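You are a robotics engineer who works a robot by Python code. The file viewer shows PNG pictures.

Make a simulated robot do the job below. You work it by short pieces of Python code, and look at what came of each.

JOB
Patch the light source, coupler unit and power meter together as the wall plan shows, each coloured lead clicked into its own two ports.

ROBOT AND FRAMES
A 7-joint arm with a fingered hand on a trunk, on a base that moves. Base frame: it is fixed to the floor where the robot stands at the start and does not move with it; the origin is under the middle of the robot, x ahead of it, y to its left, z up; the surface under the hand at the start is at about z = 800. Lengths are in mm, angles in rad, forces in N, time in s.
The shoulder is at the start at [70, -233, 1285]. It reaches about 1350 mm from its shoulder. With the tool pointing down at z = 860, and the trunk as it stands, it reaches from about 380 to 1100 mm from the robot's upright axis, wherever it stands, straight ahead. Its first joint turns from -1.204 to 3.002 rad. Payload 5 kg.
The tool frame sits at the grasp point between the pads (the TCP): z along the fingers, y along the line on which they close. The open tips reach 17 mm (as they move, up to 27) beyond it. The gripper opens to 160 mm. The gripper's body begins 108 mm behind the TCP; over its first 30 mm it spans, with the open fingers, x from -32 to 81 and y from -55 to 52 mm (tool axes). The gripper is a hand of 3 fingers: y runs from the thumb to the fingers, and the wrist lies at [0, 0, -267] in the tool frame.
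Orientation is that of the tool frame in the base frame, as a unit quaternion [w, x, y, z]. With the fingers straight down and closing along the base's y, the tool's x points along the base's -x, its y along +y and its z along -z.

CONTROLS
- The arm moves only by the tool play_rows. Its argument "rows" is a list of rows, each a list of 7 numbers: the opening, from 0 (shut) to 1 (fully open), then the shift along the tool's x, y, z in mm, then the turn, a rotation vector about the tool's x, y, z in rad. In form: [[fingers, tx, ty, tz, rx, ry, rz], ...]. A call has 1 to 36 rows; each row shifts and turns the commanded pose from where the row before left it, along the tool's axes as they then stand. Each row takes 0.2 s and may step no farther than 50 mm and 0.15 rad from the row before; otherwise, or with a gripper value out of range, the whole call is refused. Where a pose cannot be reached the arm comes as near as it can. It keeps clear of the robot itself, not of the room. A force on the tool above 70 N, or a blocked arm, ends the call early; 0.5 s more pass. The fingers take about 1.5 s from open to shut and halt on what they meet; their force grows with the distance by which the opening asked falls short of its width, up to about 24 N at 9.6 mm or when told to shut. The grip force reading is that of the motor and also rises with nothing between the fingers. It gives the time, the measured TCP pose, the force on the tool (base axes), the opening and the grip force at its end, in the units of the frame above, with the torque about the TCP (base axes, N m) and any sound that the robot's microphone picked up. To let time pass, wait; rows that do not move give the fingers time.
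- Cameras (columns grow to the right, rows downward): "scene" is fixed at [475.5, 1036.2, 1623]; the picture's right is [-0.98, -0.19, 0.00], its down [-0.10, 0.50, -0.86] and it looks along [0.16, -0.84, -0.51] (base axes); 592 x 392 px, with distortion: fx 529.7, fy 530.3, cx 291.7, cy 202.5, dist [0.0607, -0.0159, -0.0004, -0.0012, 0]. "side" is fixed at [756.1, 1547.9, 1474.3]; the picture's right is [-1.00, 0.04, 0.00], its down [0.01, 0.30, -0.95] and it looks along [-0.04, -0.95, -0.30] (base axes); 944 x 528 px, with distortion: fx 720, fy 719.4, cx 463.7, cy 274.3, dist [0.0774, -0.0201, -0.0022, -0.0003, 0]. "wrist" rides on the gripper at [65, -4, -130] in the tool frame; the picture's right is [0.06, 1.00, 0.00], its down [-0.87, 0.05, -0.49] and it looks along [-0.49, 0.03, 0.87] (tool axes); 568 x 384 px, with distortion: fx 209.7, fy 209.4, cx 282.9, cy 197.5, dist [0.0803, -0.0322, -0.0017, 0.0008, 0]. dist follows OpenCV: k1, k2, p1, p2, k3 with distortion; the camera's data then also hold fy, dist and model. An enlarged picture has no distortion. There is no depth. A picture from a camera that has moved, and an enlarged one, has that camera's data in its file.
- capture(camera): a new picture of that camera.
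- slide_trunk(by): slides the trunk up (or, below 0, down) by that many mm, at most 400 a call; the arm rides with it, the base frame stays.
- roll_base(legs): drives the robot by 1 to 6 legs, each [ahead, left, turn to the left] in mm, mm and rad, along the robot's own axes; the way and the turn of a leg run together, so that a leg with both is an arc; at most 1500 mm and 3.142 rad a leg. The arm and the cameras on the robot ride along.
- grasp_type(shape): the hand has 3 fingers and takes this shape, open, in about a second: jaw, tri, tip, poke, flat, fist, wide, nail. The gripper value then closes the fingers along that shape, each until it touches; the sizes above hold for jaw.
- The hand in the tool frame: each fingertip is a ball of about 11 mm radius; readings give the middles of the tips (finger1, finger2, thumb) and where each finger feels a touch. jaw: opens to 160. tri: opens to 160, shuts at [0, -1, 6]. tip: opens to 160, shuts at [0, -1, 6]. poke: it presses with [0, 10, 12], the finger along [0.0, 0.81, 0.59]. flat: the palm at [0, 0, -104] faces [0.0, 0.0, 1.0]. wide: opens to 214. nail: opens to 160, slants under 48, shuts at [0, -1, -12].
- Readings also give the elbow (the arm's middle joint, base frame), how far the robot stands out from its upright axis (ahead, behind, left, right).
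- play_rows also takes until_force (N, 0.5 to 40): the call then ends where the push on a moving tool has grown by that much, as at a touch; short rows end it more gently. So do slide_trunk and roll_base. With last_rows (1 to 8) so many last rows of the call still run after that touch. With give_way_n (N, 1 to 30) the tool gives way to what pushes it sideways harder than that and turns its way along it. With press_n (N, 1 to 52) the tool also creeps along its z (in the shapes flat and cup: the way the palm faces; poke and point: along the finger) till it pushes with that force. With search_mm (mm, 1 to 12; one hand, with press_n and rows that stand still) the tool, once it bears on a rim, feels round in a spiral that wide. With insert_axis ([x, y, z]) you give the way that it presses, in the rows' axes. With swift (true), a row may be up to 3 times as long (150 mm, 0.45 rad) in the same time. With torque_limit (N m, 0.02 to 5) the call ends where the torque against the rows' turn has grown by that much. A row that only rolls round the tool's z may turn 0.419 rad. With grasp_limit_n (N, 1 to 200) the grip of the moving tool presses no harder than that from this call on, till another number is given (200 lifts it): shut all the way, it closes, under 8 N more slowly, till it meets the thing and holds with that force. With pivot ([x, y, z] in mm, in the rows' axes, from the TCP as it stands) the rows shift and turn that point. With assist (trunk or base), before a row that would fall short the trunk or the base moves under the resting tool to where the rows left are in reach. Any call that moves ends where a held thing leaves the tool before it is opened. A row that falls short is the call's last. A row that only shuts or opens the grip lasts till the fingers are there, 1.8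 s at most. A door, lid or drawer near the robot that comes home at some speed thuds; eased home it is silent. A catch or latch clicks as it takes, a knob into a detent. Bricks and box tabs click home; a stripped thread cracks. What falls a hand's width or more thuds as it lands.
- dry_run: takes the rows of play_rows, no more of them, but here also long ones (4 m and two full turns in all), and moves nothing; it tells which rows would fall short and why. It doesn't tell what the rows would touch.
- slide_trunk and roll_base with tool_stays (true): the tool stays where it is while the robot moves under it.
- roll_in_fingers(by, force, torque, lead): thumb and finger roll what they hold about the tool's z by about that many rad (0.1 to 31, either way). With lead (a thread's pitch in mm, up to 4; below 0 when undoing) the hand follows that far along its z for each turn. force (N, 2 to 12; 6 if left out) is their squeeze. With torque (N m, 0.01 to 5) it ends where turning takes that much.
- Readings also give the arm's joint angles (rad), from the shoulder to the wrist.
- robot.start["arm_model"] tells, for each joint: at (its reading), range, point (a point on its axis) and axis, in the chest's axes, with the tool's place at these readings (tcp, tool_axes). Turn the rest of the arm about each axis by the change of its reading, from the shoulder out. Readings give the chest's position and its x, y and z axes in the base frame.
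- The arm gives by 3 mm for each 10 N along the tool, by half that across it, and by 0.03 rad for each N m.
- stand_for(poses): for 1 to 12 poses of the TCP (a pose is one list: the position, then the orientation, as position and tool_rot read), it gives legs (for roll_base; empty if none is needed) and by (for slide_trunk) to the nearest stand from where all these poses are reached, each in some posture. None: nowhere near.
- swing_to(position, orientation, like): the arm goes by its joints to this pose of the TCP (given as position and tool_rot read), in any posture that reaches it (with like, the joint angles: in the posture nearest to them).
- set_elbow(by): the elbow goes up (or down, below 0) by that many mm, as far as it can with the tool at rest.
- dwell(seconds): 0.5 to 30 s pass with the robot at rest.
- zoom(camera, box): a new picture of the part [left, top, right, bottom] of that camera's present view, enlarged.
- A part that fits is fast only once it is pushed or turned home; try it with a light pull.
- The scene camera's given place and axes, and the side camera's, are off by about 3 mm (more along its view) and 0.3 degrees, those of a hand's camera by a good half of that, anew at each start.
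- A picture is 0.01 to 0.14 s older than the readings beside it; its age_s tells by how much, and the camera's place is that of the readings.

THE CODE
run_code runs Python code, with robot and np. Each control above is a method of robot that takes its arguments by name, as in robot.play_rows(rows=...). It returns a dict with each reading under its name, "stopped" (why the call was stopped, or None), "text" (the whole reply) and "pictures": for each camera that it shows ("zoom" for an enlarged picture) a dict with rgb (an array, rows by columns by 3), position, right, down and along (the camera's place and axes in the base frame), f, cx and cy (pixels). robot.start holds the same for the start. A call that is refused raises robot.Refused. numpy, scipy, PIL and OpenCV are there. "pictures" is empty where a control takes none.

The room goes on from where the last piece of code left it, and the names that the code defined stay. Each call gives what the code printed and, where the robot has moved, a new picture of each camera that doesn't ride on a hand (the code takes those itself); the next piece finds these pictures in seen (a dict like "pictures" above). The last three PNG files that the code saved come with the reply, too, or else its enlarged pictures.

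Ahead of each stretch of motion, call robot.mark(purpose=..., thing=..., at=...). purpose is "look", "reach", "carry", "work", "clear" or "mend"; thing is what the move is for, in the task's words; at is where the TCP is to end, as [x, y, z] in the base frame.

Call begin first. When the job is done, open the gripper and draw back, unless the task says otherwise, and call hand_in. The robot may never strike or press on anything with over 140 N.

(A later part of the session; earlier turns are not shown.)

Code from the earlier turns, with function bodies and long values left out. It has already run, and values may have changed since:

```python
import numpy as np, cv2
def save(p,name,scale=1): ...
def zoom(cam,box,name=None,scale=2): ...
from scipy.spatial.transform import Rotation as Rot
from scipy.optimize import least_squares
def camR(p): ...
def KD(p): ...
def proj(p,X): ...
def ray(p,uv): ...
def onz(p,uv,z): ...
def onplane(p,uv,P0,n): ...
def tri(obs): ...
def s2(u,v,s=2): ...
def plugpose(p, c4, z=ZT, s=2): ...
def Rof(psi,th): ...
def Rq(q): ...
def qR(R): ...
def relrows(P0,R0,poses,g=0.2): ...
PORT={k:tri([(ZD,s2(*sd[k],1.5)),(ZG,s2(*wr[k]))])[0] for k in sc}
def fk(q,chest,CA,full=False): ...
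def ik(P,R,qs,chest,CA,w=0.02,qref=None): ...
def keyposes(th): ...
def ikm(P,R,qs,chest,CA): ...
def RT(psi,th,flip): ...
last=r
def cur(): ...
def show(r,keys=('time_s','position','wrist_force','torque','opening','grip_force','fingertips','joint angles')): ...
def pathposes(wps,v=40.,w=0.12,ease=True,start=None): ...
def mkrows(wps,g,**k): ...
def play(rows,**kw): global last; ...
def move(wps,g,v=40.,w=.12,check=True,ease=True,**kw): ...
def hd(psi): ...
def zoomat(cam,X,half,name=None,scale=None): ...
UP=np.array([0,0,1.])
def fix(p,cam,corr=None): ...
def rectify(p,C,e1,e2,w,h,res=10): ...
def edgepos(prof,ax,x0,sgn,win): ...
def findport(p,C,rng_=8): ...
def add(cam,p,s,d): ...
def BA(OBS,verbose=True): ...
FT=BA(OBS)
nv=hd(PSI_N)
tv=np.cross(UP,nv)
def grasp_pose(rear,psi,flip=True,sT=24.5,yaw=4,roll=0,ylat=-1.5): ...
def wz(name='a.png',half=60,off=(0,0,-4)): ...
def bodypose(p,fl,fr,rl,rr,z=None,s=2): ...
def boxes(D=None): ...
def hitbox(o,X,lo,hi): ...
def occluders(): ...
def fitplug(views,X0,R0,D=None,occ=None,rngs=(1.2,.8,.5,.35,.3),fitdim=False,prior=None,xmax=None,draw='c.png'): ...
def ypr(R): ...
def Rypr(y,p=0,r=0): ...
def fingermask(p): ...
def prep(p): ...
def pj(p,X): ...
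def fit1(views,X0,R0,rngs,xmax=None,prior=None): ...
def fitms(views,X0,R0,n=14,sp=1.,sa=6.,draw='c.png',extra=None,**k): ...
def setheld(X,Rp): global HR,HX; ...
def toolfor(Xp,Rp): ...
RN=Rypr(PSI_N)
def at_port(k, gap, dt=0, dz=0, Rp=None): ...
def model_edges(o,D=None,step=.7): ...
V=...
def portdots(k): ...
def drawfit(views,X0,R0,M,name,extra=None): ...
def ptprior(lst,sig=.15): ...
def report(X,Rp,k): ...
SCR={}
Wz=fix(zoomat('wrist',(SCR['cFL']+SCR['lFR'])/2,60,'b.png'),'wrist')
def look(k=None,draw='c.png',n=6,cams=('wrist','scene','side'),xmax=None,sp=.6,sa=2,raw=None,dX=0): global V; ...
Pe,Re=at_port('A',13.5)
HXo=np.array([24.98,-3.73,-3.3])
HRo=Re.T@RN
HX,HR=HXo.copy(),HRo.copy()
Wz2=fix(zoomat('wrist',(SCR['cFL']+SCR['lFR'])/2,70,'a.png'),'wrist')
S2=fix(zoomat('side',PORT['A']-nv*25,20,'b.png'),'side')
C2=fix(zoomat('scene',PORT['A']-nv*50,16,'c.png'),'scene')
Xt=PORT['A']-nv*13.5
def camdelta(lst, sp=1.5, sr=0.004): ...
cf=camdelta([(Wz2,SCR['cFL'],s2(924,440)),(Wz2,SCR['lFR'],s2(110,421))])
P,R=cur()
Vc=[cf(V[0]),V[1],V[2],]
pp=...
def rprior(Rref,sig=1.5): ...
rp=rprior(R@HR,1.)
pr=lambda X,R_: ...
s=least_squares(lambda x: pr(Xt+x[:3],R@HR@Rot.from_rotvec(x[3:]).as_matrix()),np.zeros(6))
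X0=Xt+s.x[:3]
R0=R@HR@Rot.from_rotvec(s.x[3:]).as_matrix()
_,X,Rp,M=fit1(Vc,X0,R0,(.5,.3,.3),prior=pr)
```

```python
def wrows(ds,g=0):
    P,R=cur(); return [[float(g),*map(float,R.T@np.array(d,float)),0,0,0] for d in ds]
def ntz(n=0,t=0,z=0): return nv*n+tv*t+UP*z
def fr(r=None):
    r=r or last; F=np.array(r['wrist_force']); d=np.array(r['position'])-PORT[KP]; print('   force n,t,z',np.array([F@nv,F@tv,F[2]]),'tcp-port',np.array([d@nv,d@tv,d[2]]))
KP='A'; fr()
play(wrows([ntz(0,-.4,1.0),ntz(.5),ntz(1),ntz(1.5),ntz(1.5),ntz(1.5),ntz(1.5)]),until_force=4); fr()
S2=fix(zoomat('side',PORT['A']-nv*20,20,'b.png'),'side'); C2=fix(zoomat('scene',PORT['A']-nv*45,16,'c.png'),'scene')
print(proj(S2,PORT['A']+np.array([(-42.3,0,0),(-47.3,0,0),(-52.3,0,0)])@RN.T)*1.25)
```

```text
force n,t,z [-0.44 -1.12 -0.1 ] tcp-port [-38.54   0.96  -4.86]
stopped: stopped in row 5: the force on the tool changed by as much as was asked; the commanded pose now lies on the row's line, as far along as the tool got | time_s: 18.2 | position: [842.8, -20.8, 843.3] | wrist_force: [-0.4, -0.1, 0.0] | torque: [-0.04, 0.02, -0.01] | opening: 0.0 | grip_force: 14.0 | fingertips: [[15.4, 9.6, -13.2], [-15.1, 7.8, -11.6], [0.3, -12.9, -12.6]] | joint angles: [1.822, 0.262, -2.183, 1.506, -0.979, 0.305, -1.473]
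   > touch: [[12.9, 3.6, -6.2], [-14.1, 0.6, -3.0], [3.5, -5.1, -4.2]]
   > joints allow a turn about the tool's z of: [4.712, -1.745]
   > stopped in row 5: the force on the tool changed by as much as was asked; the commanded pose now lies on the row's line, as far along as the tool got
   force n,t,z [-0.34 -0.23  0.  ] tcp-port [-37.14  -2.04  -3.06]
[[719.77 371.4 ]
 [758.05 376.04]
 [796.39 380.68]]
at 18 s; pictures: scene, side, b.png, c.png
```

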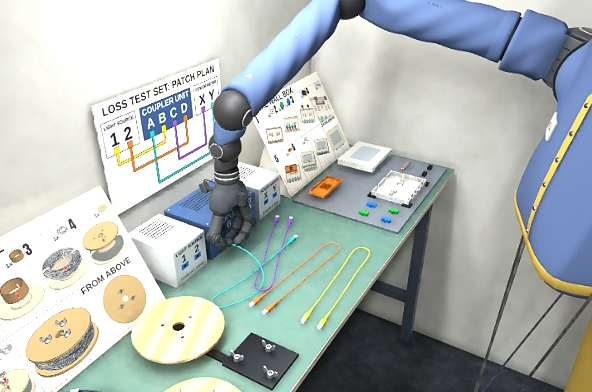

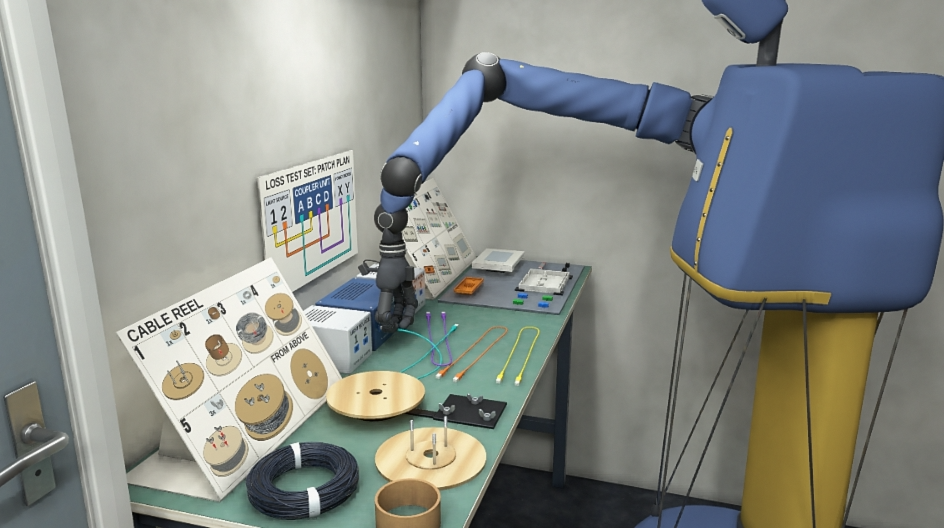

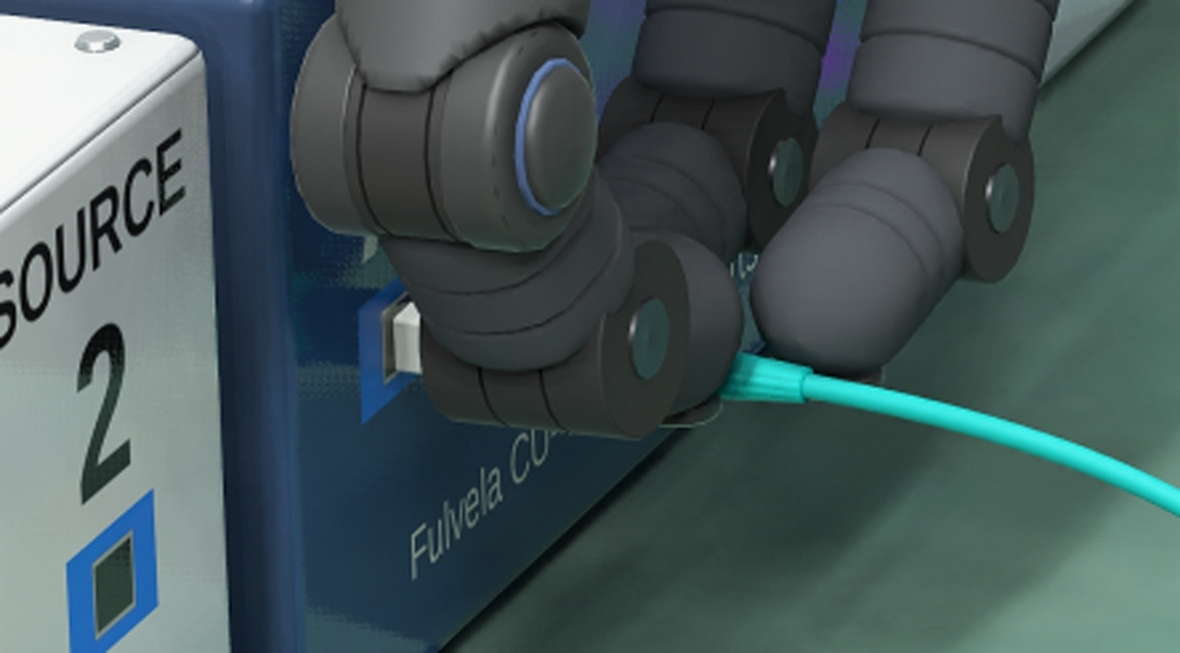

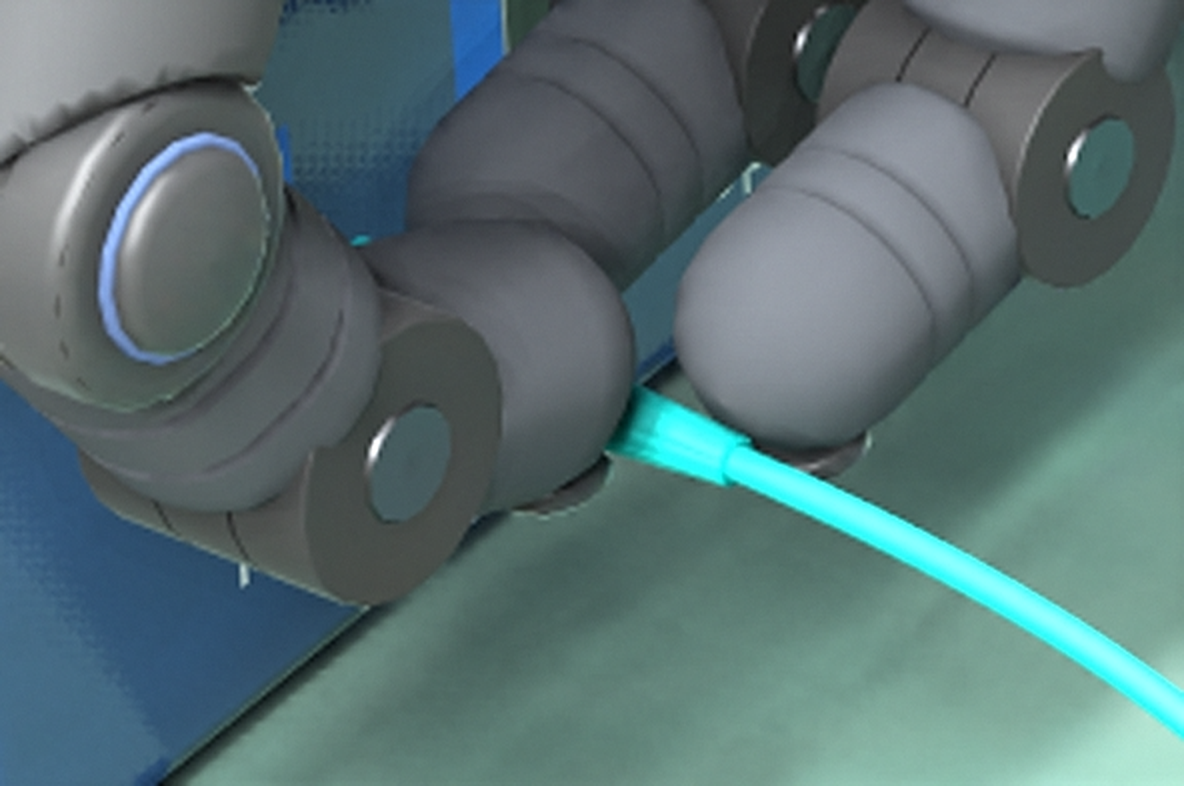

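```python
Wz3=fix(zoomat('wrist',(SCR['cFL']+SCR['lFR'])/2,70,'a.png'),'wrist'); print(proj(Wz3,[SCR['cFL'],SCR['lFR']])*2)
Wz4=fix(zoomat('wrist',(FT['O2nL']+FT['Y1nL'])/2,70,'b.png'),'wrist')
ks=['O1nL','O1nR','O1rL','O1rR','O2nL','O2nR','O2rL','O2rR','Y1nL','Y1nR','Y2nL','Y2nR']
print(dict(zip(ks,(proj(Wz4,[FT[k] for k in ks])*2).round(0).tolist())))
Wz5=fix(zoomat('wrist',PORT['A']-nv*42,47,'c.png'),'wrist')
```

```text
[[957.9  420.68]
 [165.81 395.28]]
{'O1nL': [406.0, 77.0], 'O1nR': [397.0, 38.0], 'O1rL': [588.0, 107.0], 'O1rR': [582.0, 64.0], 'O2nL': [441.0, 237.0], 'O2nR': [432.0, 204.0], 'O2rL': [610.0, 264.0], 'O2rR': [604.0, 227.0], 'Y1nL': [665.0, 533.0], 'Y1nR': [652.0, 507.0], 'Y2nL': [711.0, 638.0], 'Y2nR': [699.0, 614.0]}
at 18 s; pictures: a.png, b.png, c.png
```

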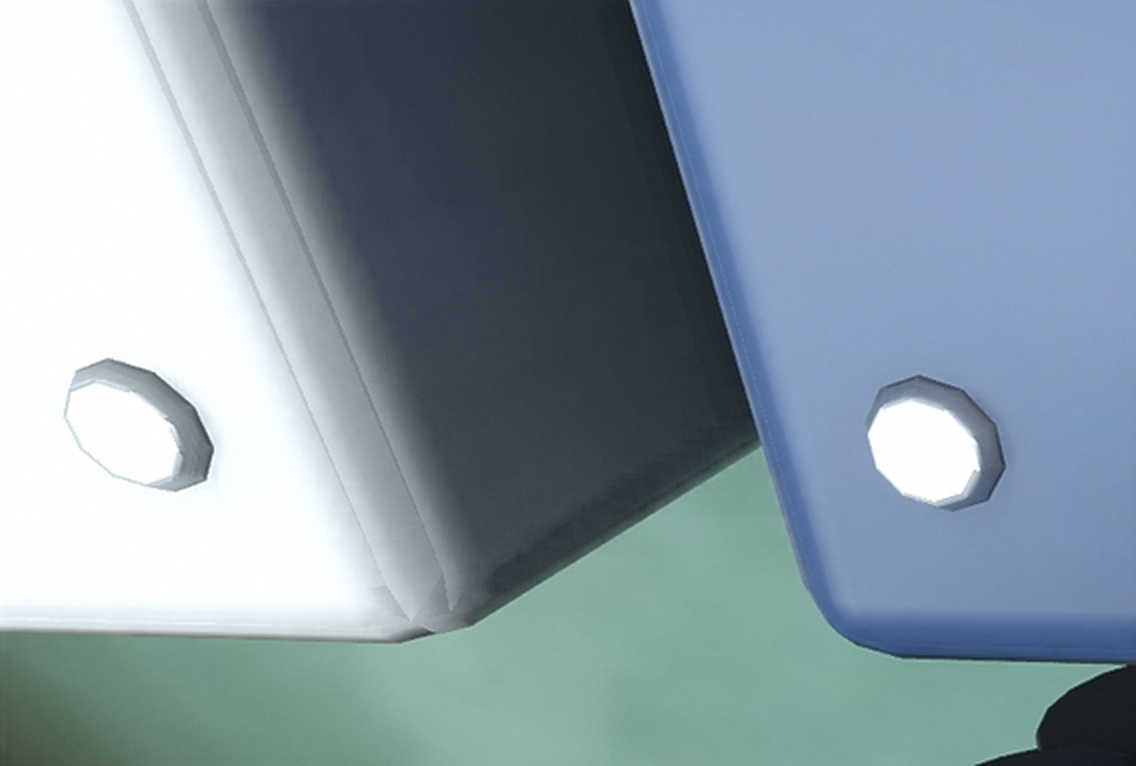

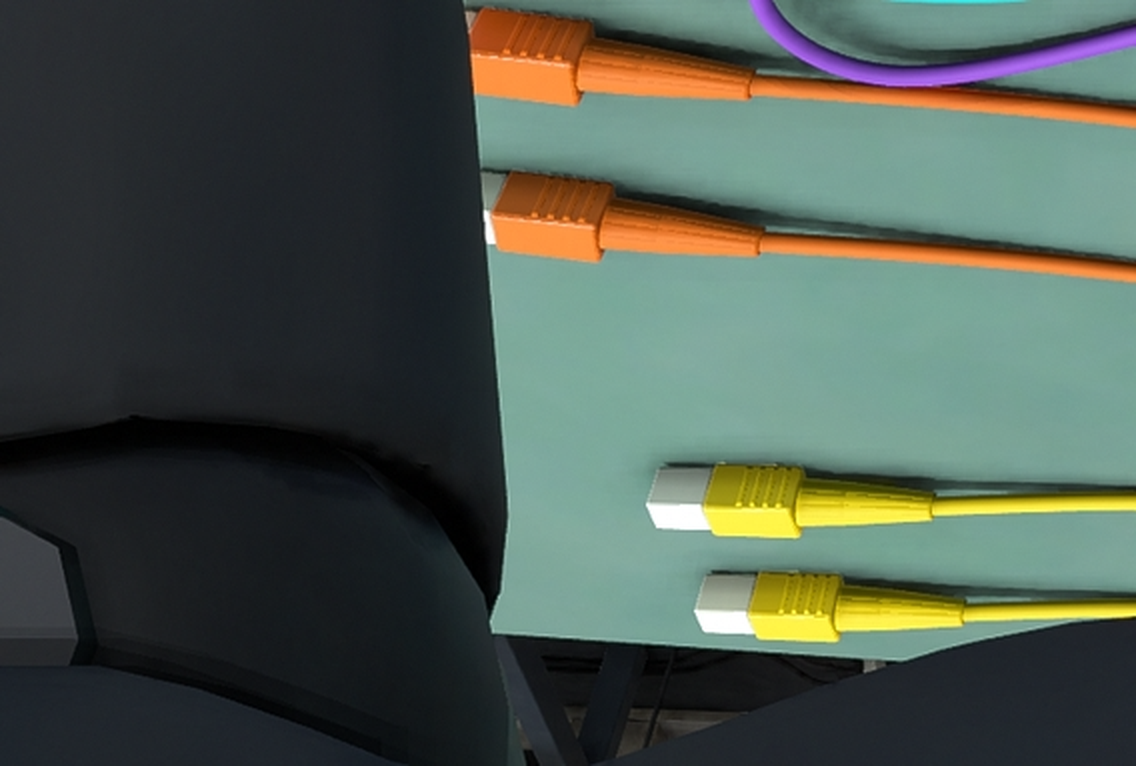

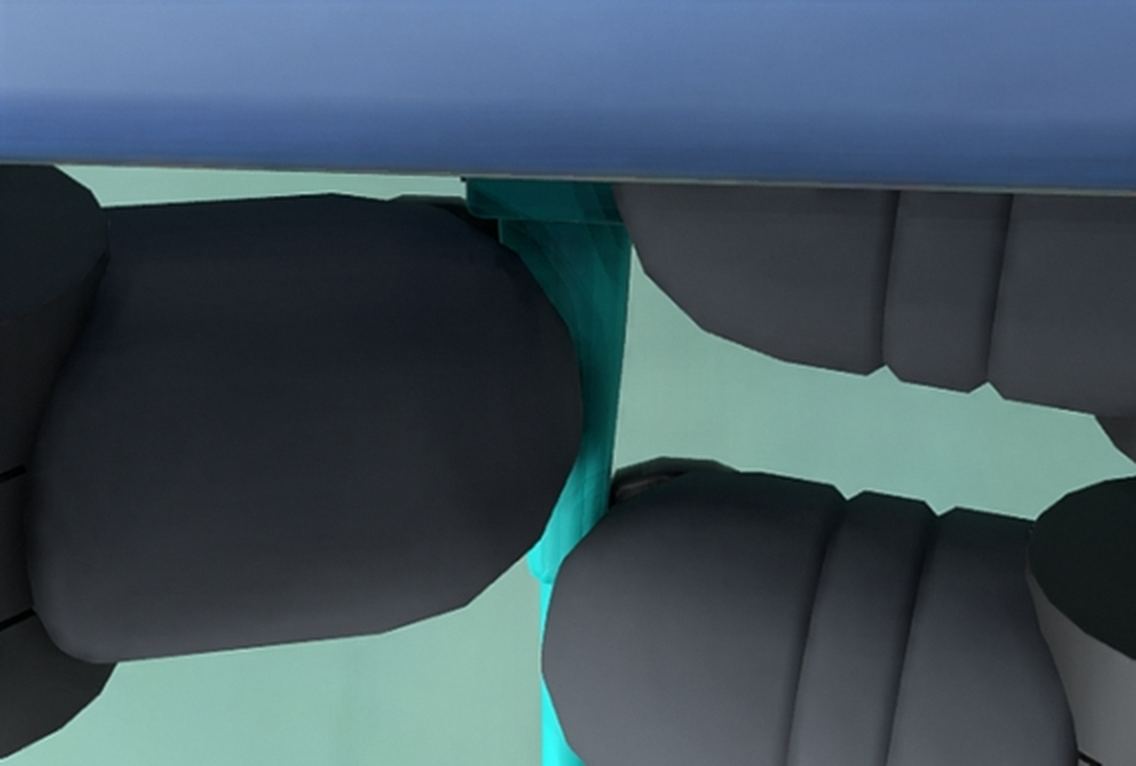

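```python
def loc(X): d=np.array(X)-PORT[KP]; return np.array([d@nv,d@tv,d[2]])
for p in (Wz,Wz2,Wz3): print(loc(p['position']),p['along']*100,p['right']*100)
P,R=cur(); print(loc(P+R@[65,-4,-130]), last['chest position'], last['chest axes'])
cf=camdelta([(Wz3,SCR['cFL'],s2(930,445)),(Wz3,SCR['lFR'],s2(132,427)),(Wz4,FT['O1rL'],s2(580,105)),(Wz4,FT['O2rL'],s2(602,261)),(Wz4,FT['Y1nL'],s2(657,528)),(Wz4,FT['Y1nR'],s2(646,503)),(Wz4,FT['Y2nL'],s2(704,632)),(Wz4,FT['Y2nR'],s2(694,608))],sp=3,sr=.02)
W5=cf(Wz5); print(loc(W5['position']))
print('rear left top corner',loc(onz(W5,s2(468,216),PORT['A'][2]+3.8)),'boot left at body',loc(onz(W5,s2(500,222),PORT['A'][2])),'boot right',loc(onz(W5,s2(632,250),PORT['A'][2])),loc(onz(W5,s2(610,500),PORT['A'][2])),'boot end left',loc(onz(W5,s2(529,575),PORT['A'][2])))
X,e=tri([(S2,s2(805,385,1.25)),(C2,s2(736,465))]); print(loc(X),e)
for t in (-3,-2,-1,0,1): print(t,loc(onplane(S2,s2(395,321,1.25),PORT['A']+tv*(4.15+t),tv)),loc(onplane(S2,s2(396,372,1.25),PORT['A']+tv*(4.15+t),tv)),loc(onplane(S2,s2(805,385,1.25),PORT['A']+tv*t,tv)),loc(onplane(C2,s2(736,465),PORT['A']+tv*t,tv)))
S3=fix(zoomat('side',PORT['A'],8,'b.png'),'side'); print(proj(S3,portdots('A'))*1.25)
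```

```text
[ 23.59 -16.72 121.06] [-46.94  28.39 -83.61] [-37.09 -92.27 -10.51]
[ 31.95  -8.06 121.68] [-47.6   22.67 -84.97] [-33.82 -93.91  -6.12]
[ 32.52  -9.02 121.89] [-47.49  22.62 -85.05] [-33.79 -93.92  -6.11]
[ 32.96  -9.19 124.13] [7.5, -2.9, 1284.8] [[1.0, 0.0, -0.0054], [0.0, 1.0, 0.0025], [0.0054, -0.0025, 1.0]]
tool is off its reading by n,t,z [ 0.61 -1.21 -0.46] [0.09 0.27 0.11] res [-0.09  0.11  0.11 -0.27 -0.09  0.23  0.06  0.16  0.24  0.02 -0.09 -0.17  0.05 -0.09 -0.18 -0.  ]
[ 33.77 -10.09 121.07]
rear left top corner [-27.43   3.71   3.8 ] boot left at body [-29.72   2.43   0.  ] boot right [-31.16  -4.73   0.  ] [-47.52  -3.65   0.  ] boot end left [-53.06   1.09   0.  ]
[-52.94  -1.43  -1.15] [0.18 0.18]
-3 [-0.09  1.15  1.97] [ 0.03  1.15 -4.74] [-52.14  -3.    -1.72] [-51.84  -3.    -2.66]
-2 [-0.54  2.15  2.4 ] [-0.43  2.15 -4.3 ] [-52.56  -2.    -1.29] [-52.63  -2.    -1.76]
-1 [-1.    3.15  2.84] [-0.88  3.15 -3.86] [-52.98  -1.    -0.85] [-53.43  -1.    -0.87]
0 [-1.45  4.15  3.27] [-1.34  4.15 -3.42] [-53.39  -0.    -0.41] [-54.22  -0.     0.03]
1 [-1.91  5.15  3.71] [-1.79  5.15 -2.98] [-53.81   1.     0.02] [-55.01   1.     0.93]
[[532.31 333.17]
 [565.36 304.28]
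 [534.69 397.31]
 [567.68 368.12]
 [508.01 328.25]
 [587.39 259.19]
 [512.34 443.17]
 [591.45 372.81]]
at 18 s; pictures: b.png
```

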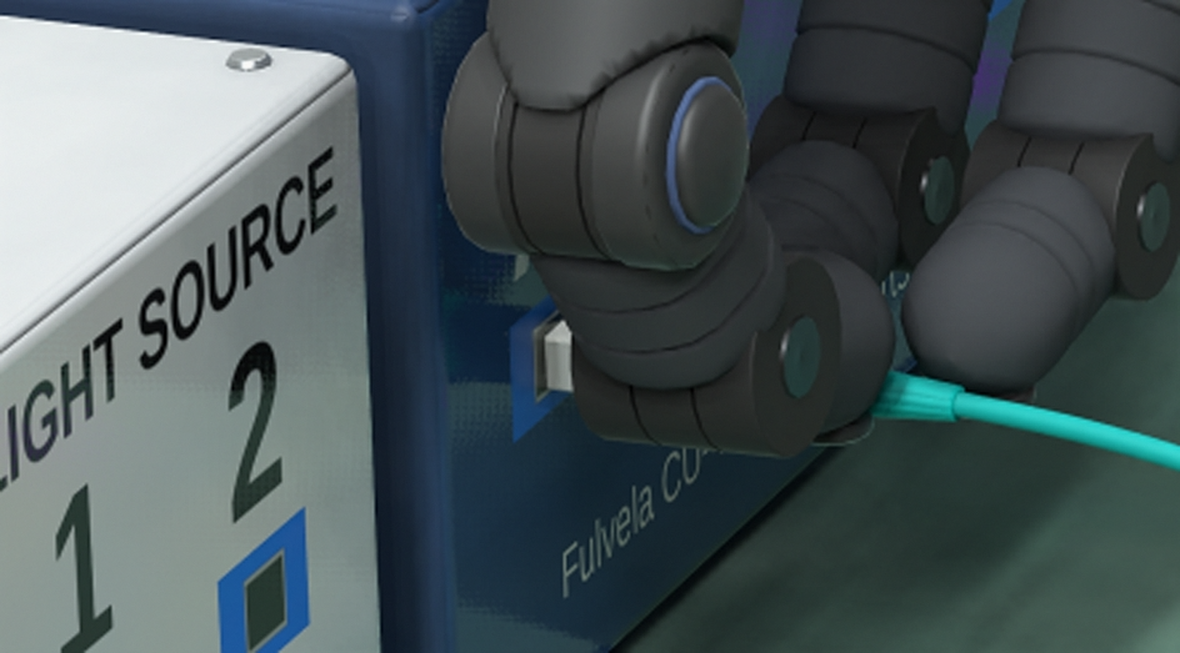

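```python
def campose():
    p=robot.capture(camera='wrist')['pictures']['wrist']; return np.array(p['position'],float),camR(p).T
MS=[]
P,R=cur(); o,Rc=campose(); MR=R.T@Rc; print(MR.T, R.T@(o-P))
MR=camR({'right':[0.0615,0.9981,0.0],'down':[-0.8703,0.0535,-0.4895],'along':[-0.4886,0.0301,0.8720]}).T
MP=np.array([65,-4,-130.])
def cur():
    o,Rc=campose(); R=Rc@MR.T; return o-R@MP,R
def fr(r=None):
    F=np.array(last['wrist_force']); print('   force n,t,z',np.array([F@nv,F@tv,F[2]]),'tcp-port (camera)',loc(cur()[0]),'(reading)',loc(last['position']))
fr(); Pa=cur()[0]
play(wrows([ntz(0,1.15,.6),ntz(0),ntz(.5),ntz(1),ntz(1.5),ntz(1.5),ntz(1.5),ntz(1.5)]),until_force=4); fr()
S2=fix(zoomat('side',PORT['A']-nv*20,20,'b.png'),'side'); C2=fix(zoomat('scene',PORT['A']-nv*45,16,'c.png'),'scene')
```

```text
[[ 0.06  1.    0.  ]
 [-0.87  0.05 -0.49]
 [-0.49  0.03  0.87]] [  63.91   -4.22 -128.35]
   force n,t,z [-0.34 -0.23  0.  ] tcp-port (camera) [-38.62  -1.54  -4.45] (reading) [-37.14  -2.04  -3.06]
stopped: stopped in row 8: the force on the tool changed by as much as was asked; the commanded pose now lies on the row's line, as far along as the tool got | time_s: 20.3 | position: [847.7, -20.8, 843.7] | wrist_force: [2.6, -0.7, 0.0] | torque: [0.02, 0.02, 0.02] | opening: 0.0 | grip_force: 14.0 | fingertips: [[15.4, 9.6, -13.2], [-15.1, 7.8, -11.6], [0.3, -12.9, -12.6]] | joint angles: [1.82, 0.258, -2.183, 1.496, -0.981, 0.311, -1.478]
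   > touch: [[11.6, 2.2, -4.5], [-15.3, 1.2, -3.5], [5.2, -4.4, -3.5]]
   > joints allow a turn about the tool's z of: [4.712, -1.745]
   > stopped in row 8: the force on the tool changed by as much as was asked; the commanded pose now lies on the row's line, as far along as the tool got
   force n,t,z [2.68 0.23 0.  ] tcp-port (camera) [-33.12  -0.55  -2.61] (reading) [-32.53  -0.37  -2.66]
at 20 s; pictures: scene, side, b.png, c.png
```

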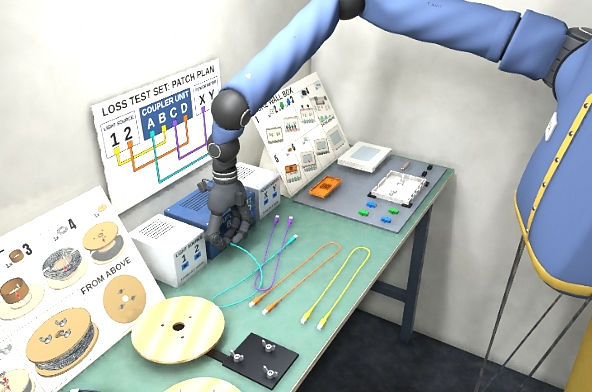

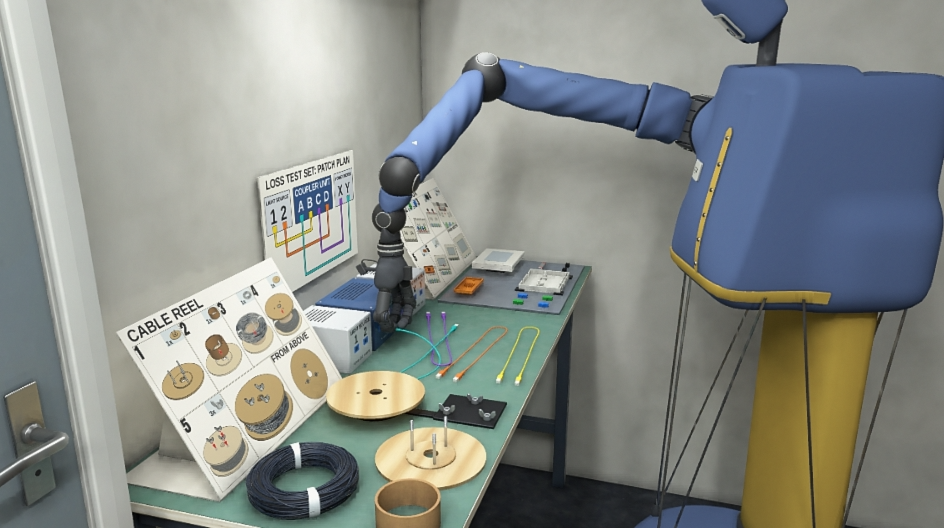

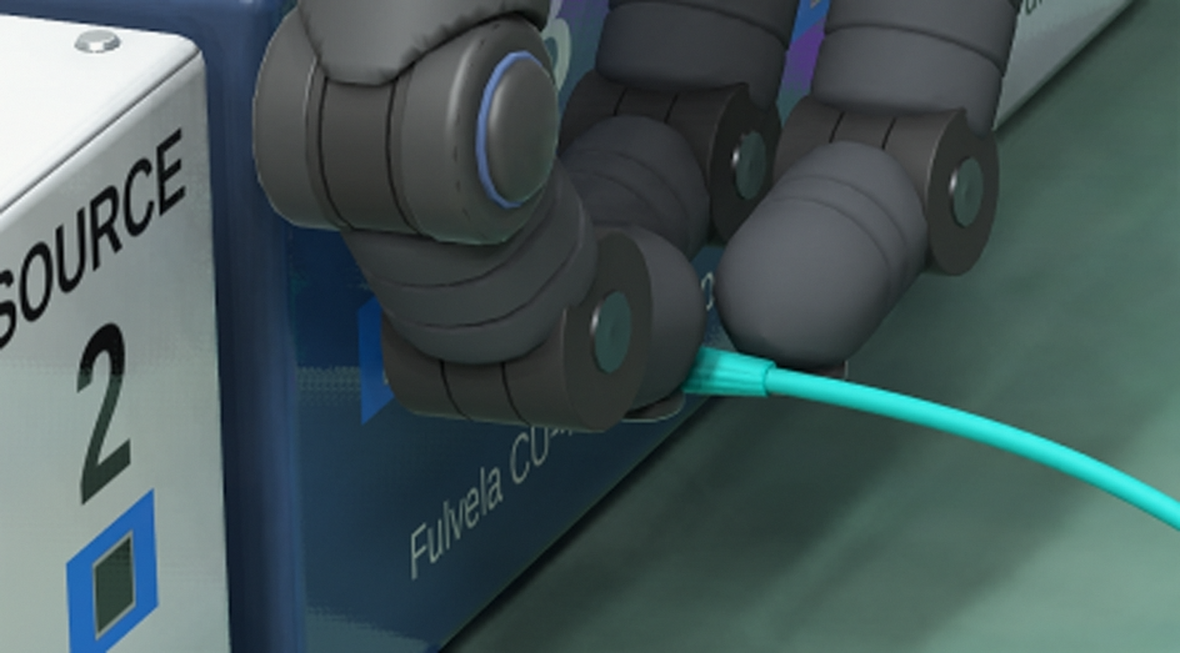

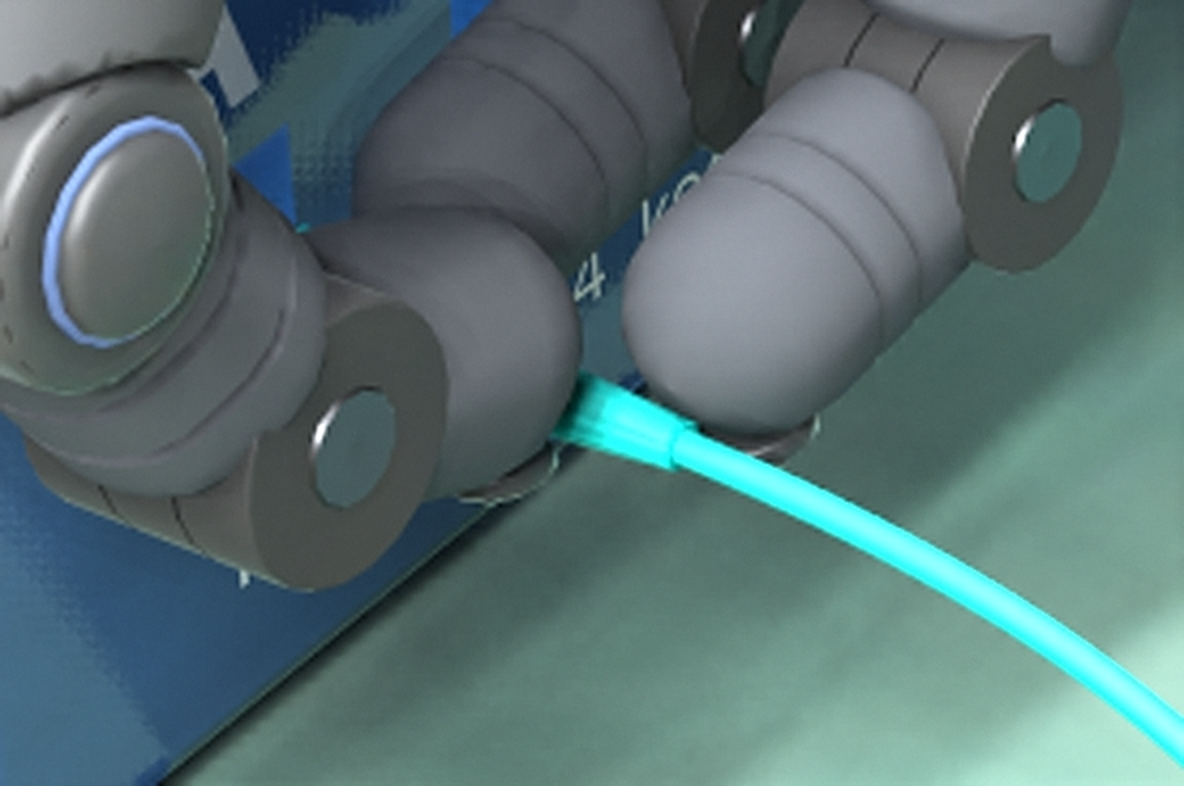

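```python
play(wrows([ntz(1.5)]*8),until_force=16); fr()
S2=fix(zoomat('side',PORT['A']-nv*20,20,'b.png'),'side'); C2=fix(zoomat('scene',PORT['A']-nv*45,16,'c.png'),'scene')
```

```text
stopped: None | time_s: 22.3 | position: [854.8, -22.8, 843.8] | wrist_force: [-9.5, 5.3, 0.8] | torque: [-0.08, -0.13, 0.03] | opening: 0.0 | grip_force: 13.6 | fingertips: [[15.4, 9.6, -13.2], [-15.1, 7.8, -11.6], [0.3, -12.9, -12.6]] | joint angles: [1.817, 0.255, -2.187, 1.471, -0.981, 0.326, -1.497]
   > touch: [[12.6, 2.2, -4.9], [-14.4, 1.3, -2.8], [4.4, -5.1, -4.2]]
   > joints allow a turn about the tool's z of: [4.712, -1.745]
   > heard: snap
   force n,t,z [-10.74   1.74   0.8 ] tcp-port (camera) [-24.93   0.54  -3.54] (reading) [-25.17   0.18  -2.56]
at 22 s; pictures: scene, side, b.png, c.png
```

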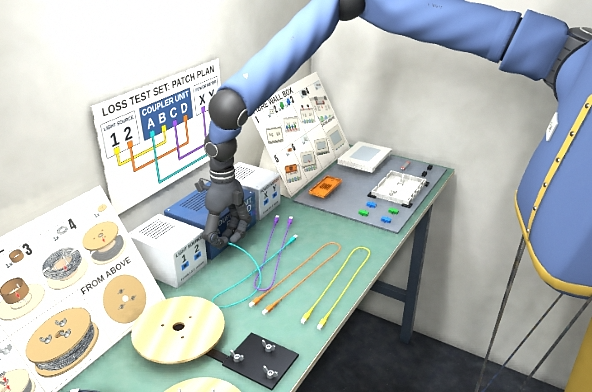

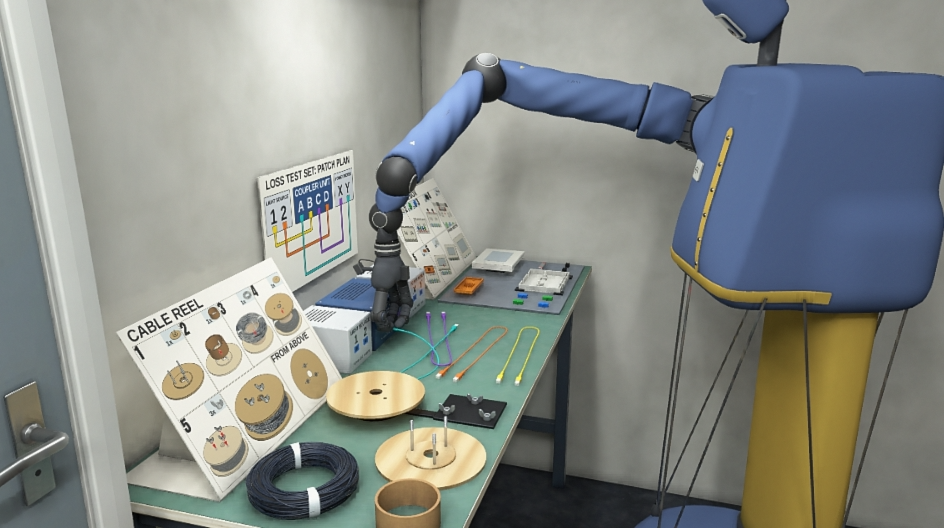

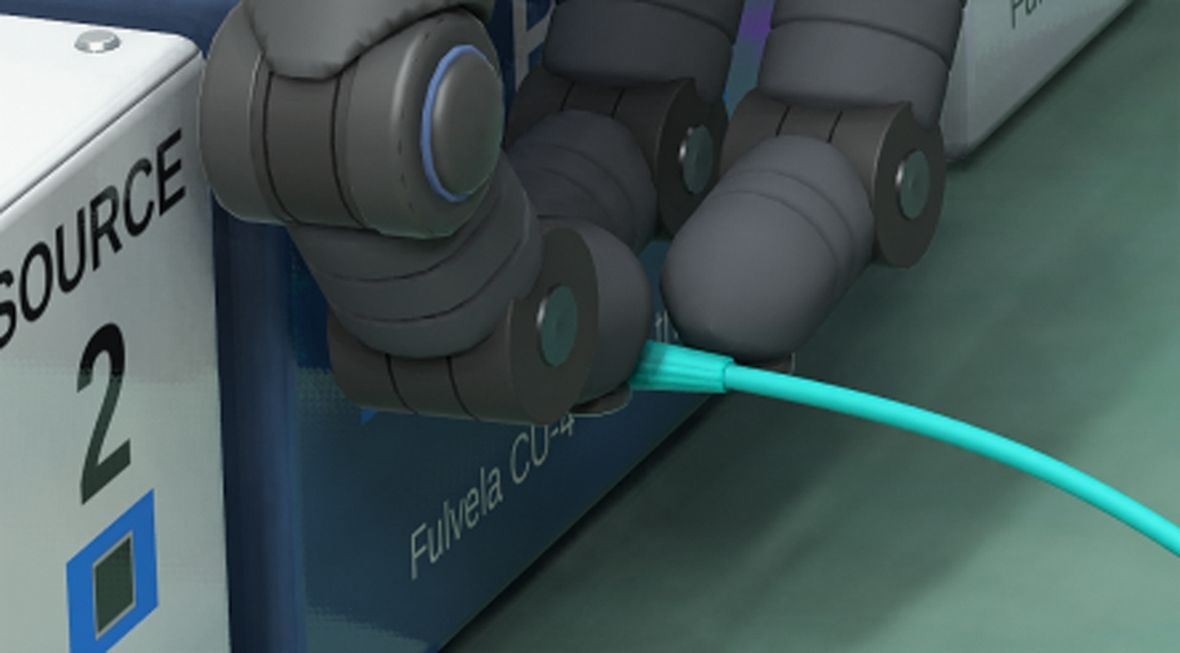

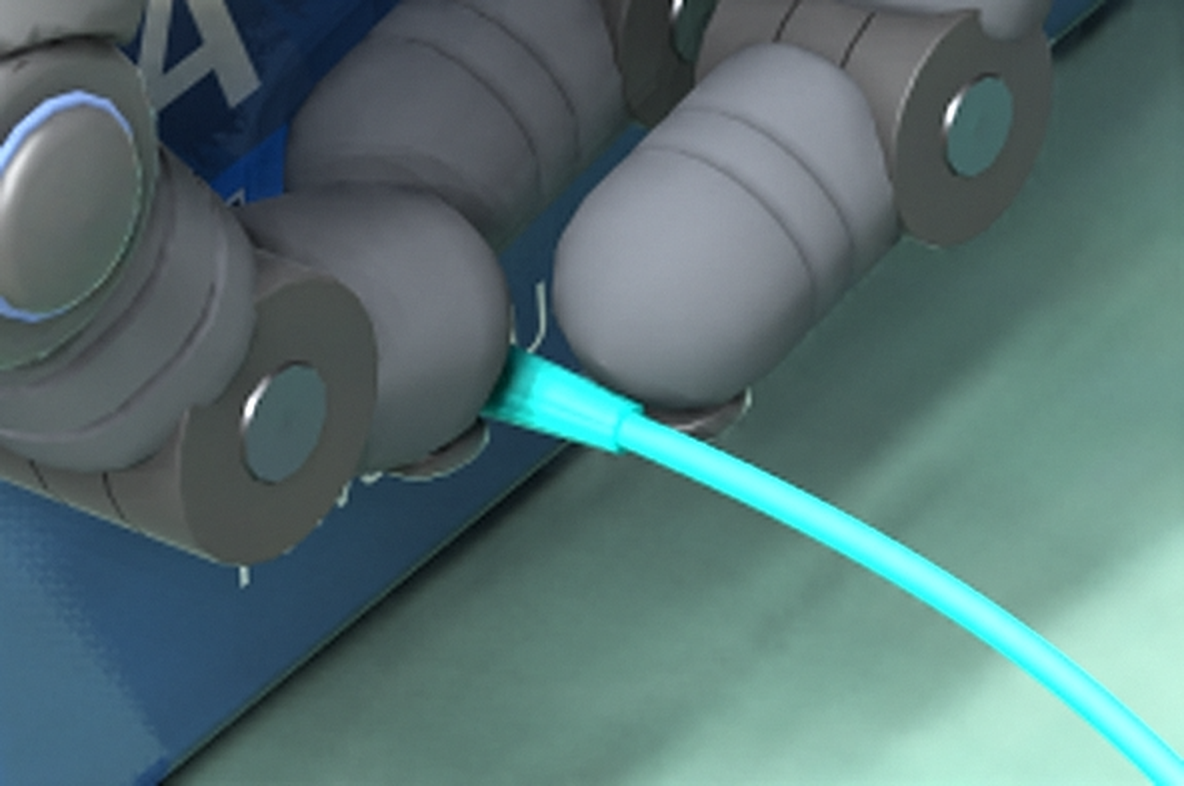

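```python
play(wrows([ntz(-2),ntz(-2),ntz(-1.5),ntz(0),ntz(0)])); fr()
S2=fix(zoomat('side',PORT['A']-nv*20,20,'b.png'),'side')
```

```text
stopped: None | time_s: 23.4 | position: [854.5, -22.9, 844.1] | wrist_force: [2.4, 1.6, -0.6] | torque: [-0.02, -0.01, 0.03] | opening: 0.0 | grip_force: 14.3 | fingertips: [[15.4, 9.6, -13.2], [-15.1, 7.8, -11.6], [0.3, -12.9, -12.6]] | joint angles: [1.819, 0.257, -2.185, 1.48, -0.983, 0.319, -1.492]
   > mean force: [2.31, 1.47, -0.67]
   > touch: [[12.4, 1.2, -4.3], [-13.9, 0.8, -3.1], [4.6, -5.9, -4.8]]
   > joints allow a turn about the tool's z of: [4.712, -1.745]
   force n,t,z [ 1.71  2.32 -0.6 ] tcp-port (camera) [-27.59  -0.53  -1.46] (reading) [-25.42  -0.02  -2.26]
at 23 s; pictures: scene, side, b.png
```

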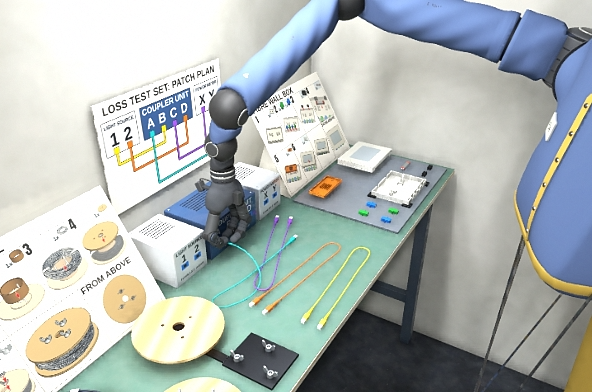

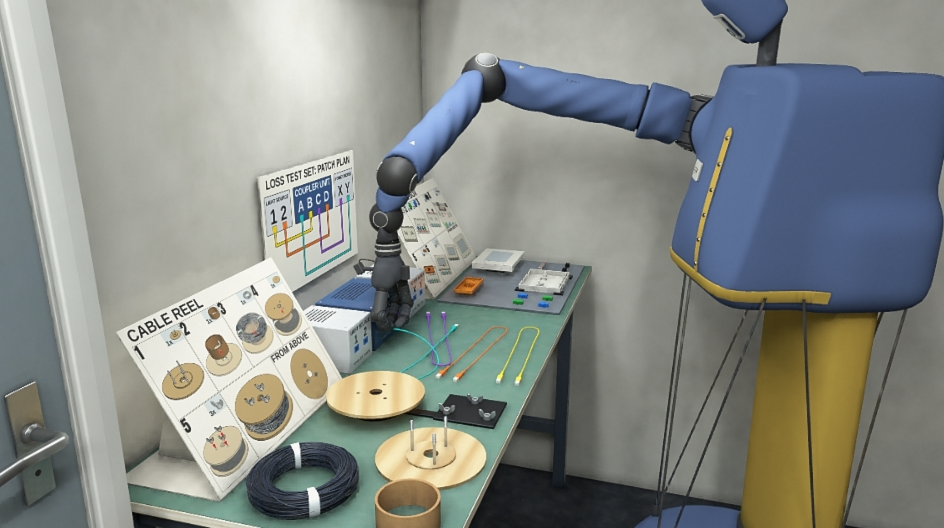

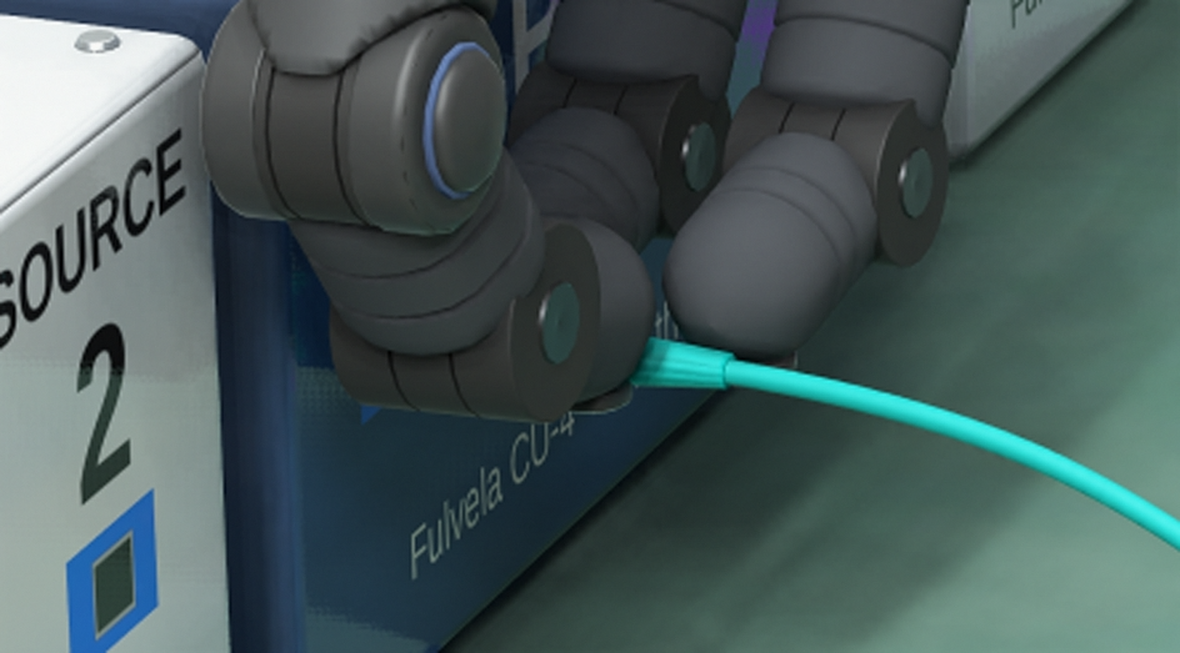

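```python
play(wrows([ntz(-1.5),ntz(0),ntz(0)])); fr()
S2=fix(zoomat('side',PORT['A']-nv*20,20,'b.png'),'side')
```

```text
stopped: None | time_s: 24.1 | position: [854.6, -22.0, 844.7] | wrist_force: [6.7, -1.5, -1.9] | torque: [0.06, 0.09, 0.0] | opening: 0.0 | grip_force: 13.6 | fingertips: [[15.4, 9.6, -13.2], [-15.1, 7.8, -11.6], [0.3, -12.9, -12.6]] | joint angles: [1.82, 0.257, -2.183, 1.48, -0.983, 0.319, -1.489]
   > mean force: [6.25, -1.21, -1.12]
   > touch: [[12.0, 2.0, -4.3], [-13.7, 1.0, -4.1], [4.9, -5.0, -3.4]]
   > joints allow a turn about the tool's z of: [4.712, -1.745]
   force n,t,z [ 6.81  0.88 -1.9 ] tcp-port (camera) [-27.98  -0.34  -1.23] (reading) [-25.64   0.86  -1.66]
at 24 s; pictures: scene, side, b.png
```

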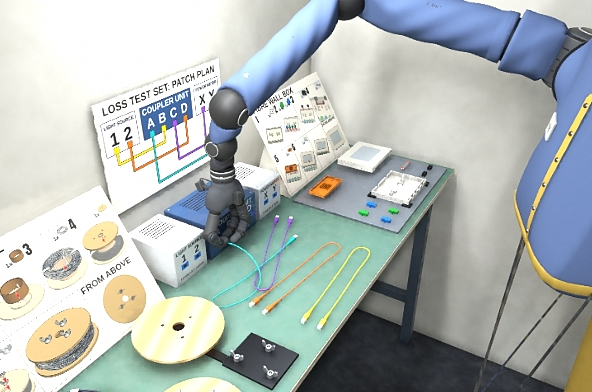

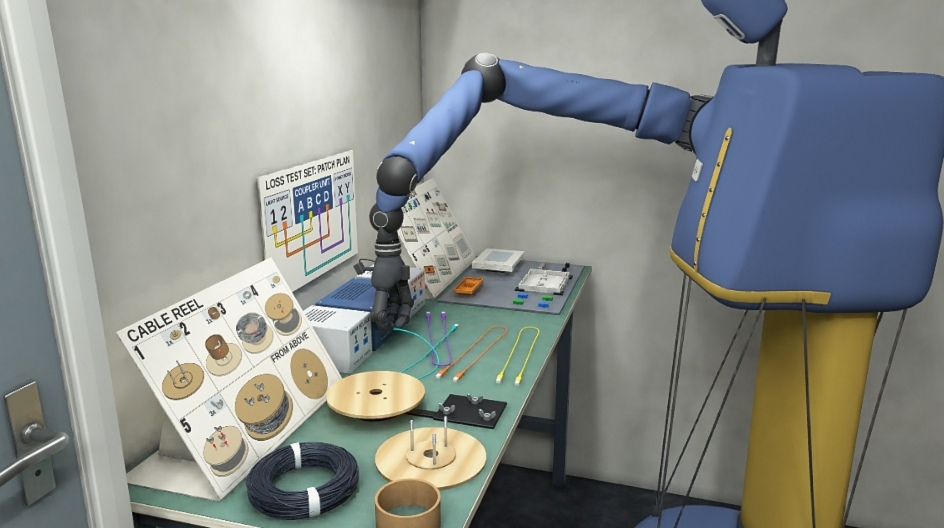

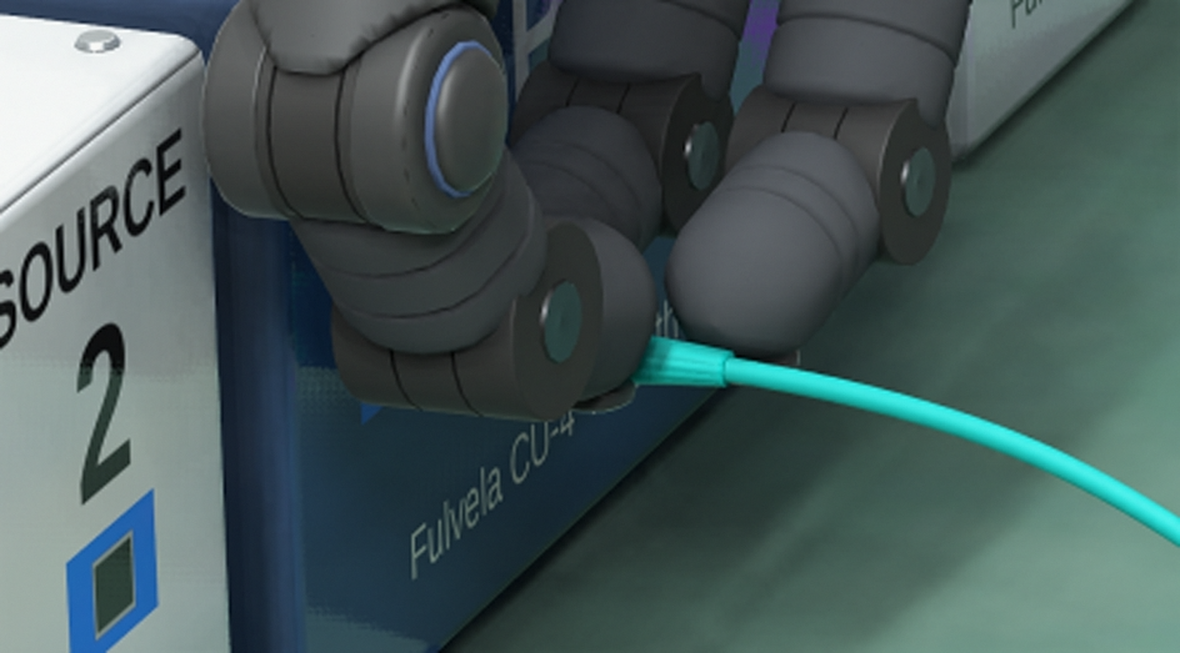

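```python
P,R=np.array(last['position']),cur()[1]; print(ypr(R@np.diag([1,-1,-1])))
for f in np.array(last['fingertips']):
    sg=np.sign(f[1]); print(loc(P+R@f),loc(P+R@(f+[0,sg*25,-5.6])))
robot.mark(purpose='clear',thing='teal lead plug',at=list(map(float,P+ntz(-18,0,45))))
g=16/160
play([[g,0,0,0,0,0,0]]+wrows([ntz(-1,0,3),ntz(-2,0,9),ntz(-5,0,16),ntz(-10,0,17)],g)); fr()
S2=fix(zoomat('side',PORT['A']-nv*20,20,'b.png'),'side'); C2=fix(zoomat('scene',PORT['A']-nv*20,16),'scene')
Xa,Ra=fitms([S2,C2],PORT['A']-nv*1,RN,n=4,sp=.5,sa=1,xmax=0.5,extra=portdots('A')); report(Xa,Ra,'A')
Wv=zoom('scene',[170,180,390,345],'a.png')
```

```text
[-23.29  -2.65   3.16]
[-10.29 -10.36  10.27] [-11.56 -35.6   14.47]
[-40.67  -6.71  10.18] [-41.94 -31.95  14.39]
[-24.01  12.97  11.61] [-22.26  37.56  18.57]
stopped: None | time_s: 27.2 | position: [834.6, -16.7, 888.8] | wrist_force: [-0.1, -0.1, 0.5] | torque: [0.02, 0.01, -0.03] | opening: 13.8 | grip_force: 0.0 | fingertips: [[14.5, 18.2, -10.6], [-15.2, 19.4, -10.5], [0.2, -20.1, -13.0]] | joint angles: [1.873, 0.278, -2.15, 1.55, -1.019, 0.328, -1.452]
   > joints allow a turn about the tool's z of: [4.538, -1.745]
   force n,t,z [-0.06 -0.13  0.5 ] tcp-port (camera) [-48.93  -0.67  43.18] (reading) [-46.24  -0.99  42.44]
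   154 [877.27 -30.12 847.21] [-17.97   2.1   -8.15]
   153 [877.26 -30.04 847.28] [-17.87   2.2   -8.37]
   152 [877.27 -30.19 847.16] [-17.97   2.09  -7.93]
best 163 [877.12 -30.5  846.9 ] [-18.87   1.45  -7.58] [127, 130]
tip-port n,t,z [9.28 0.76 0.82] angles [ 1.09  1.45 -7.58]
at 27 s; pictures: scene, side, b.png, c.png, a.png
```

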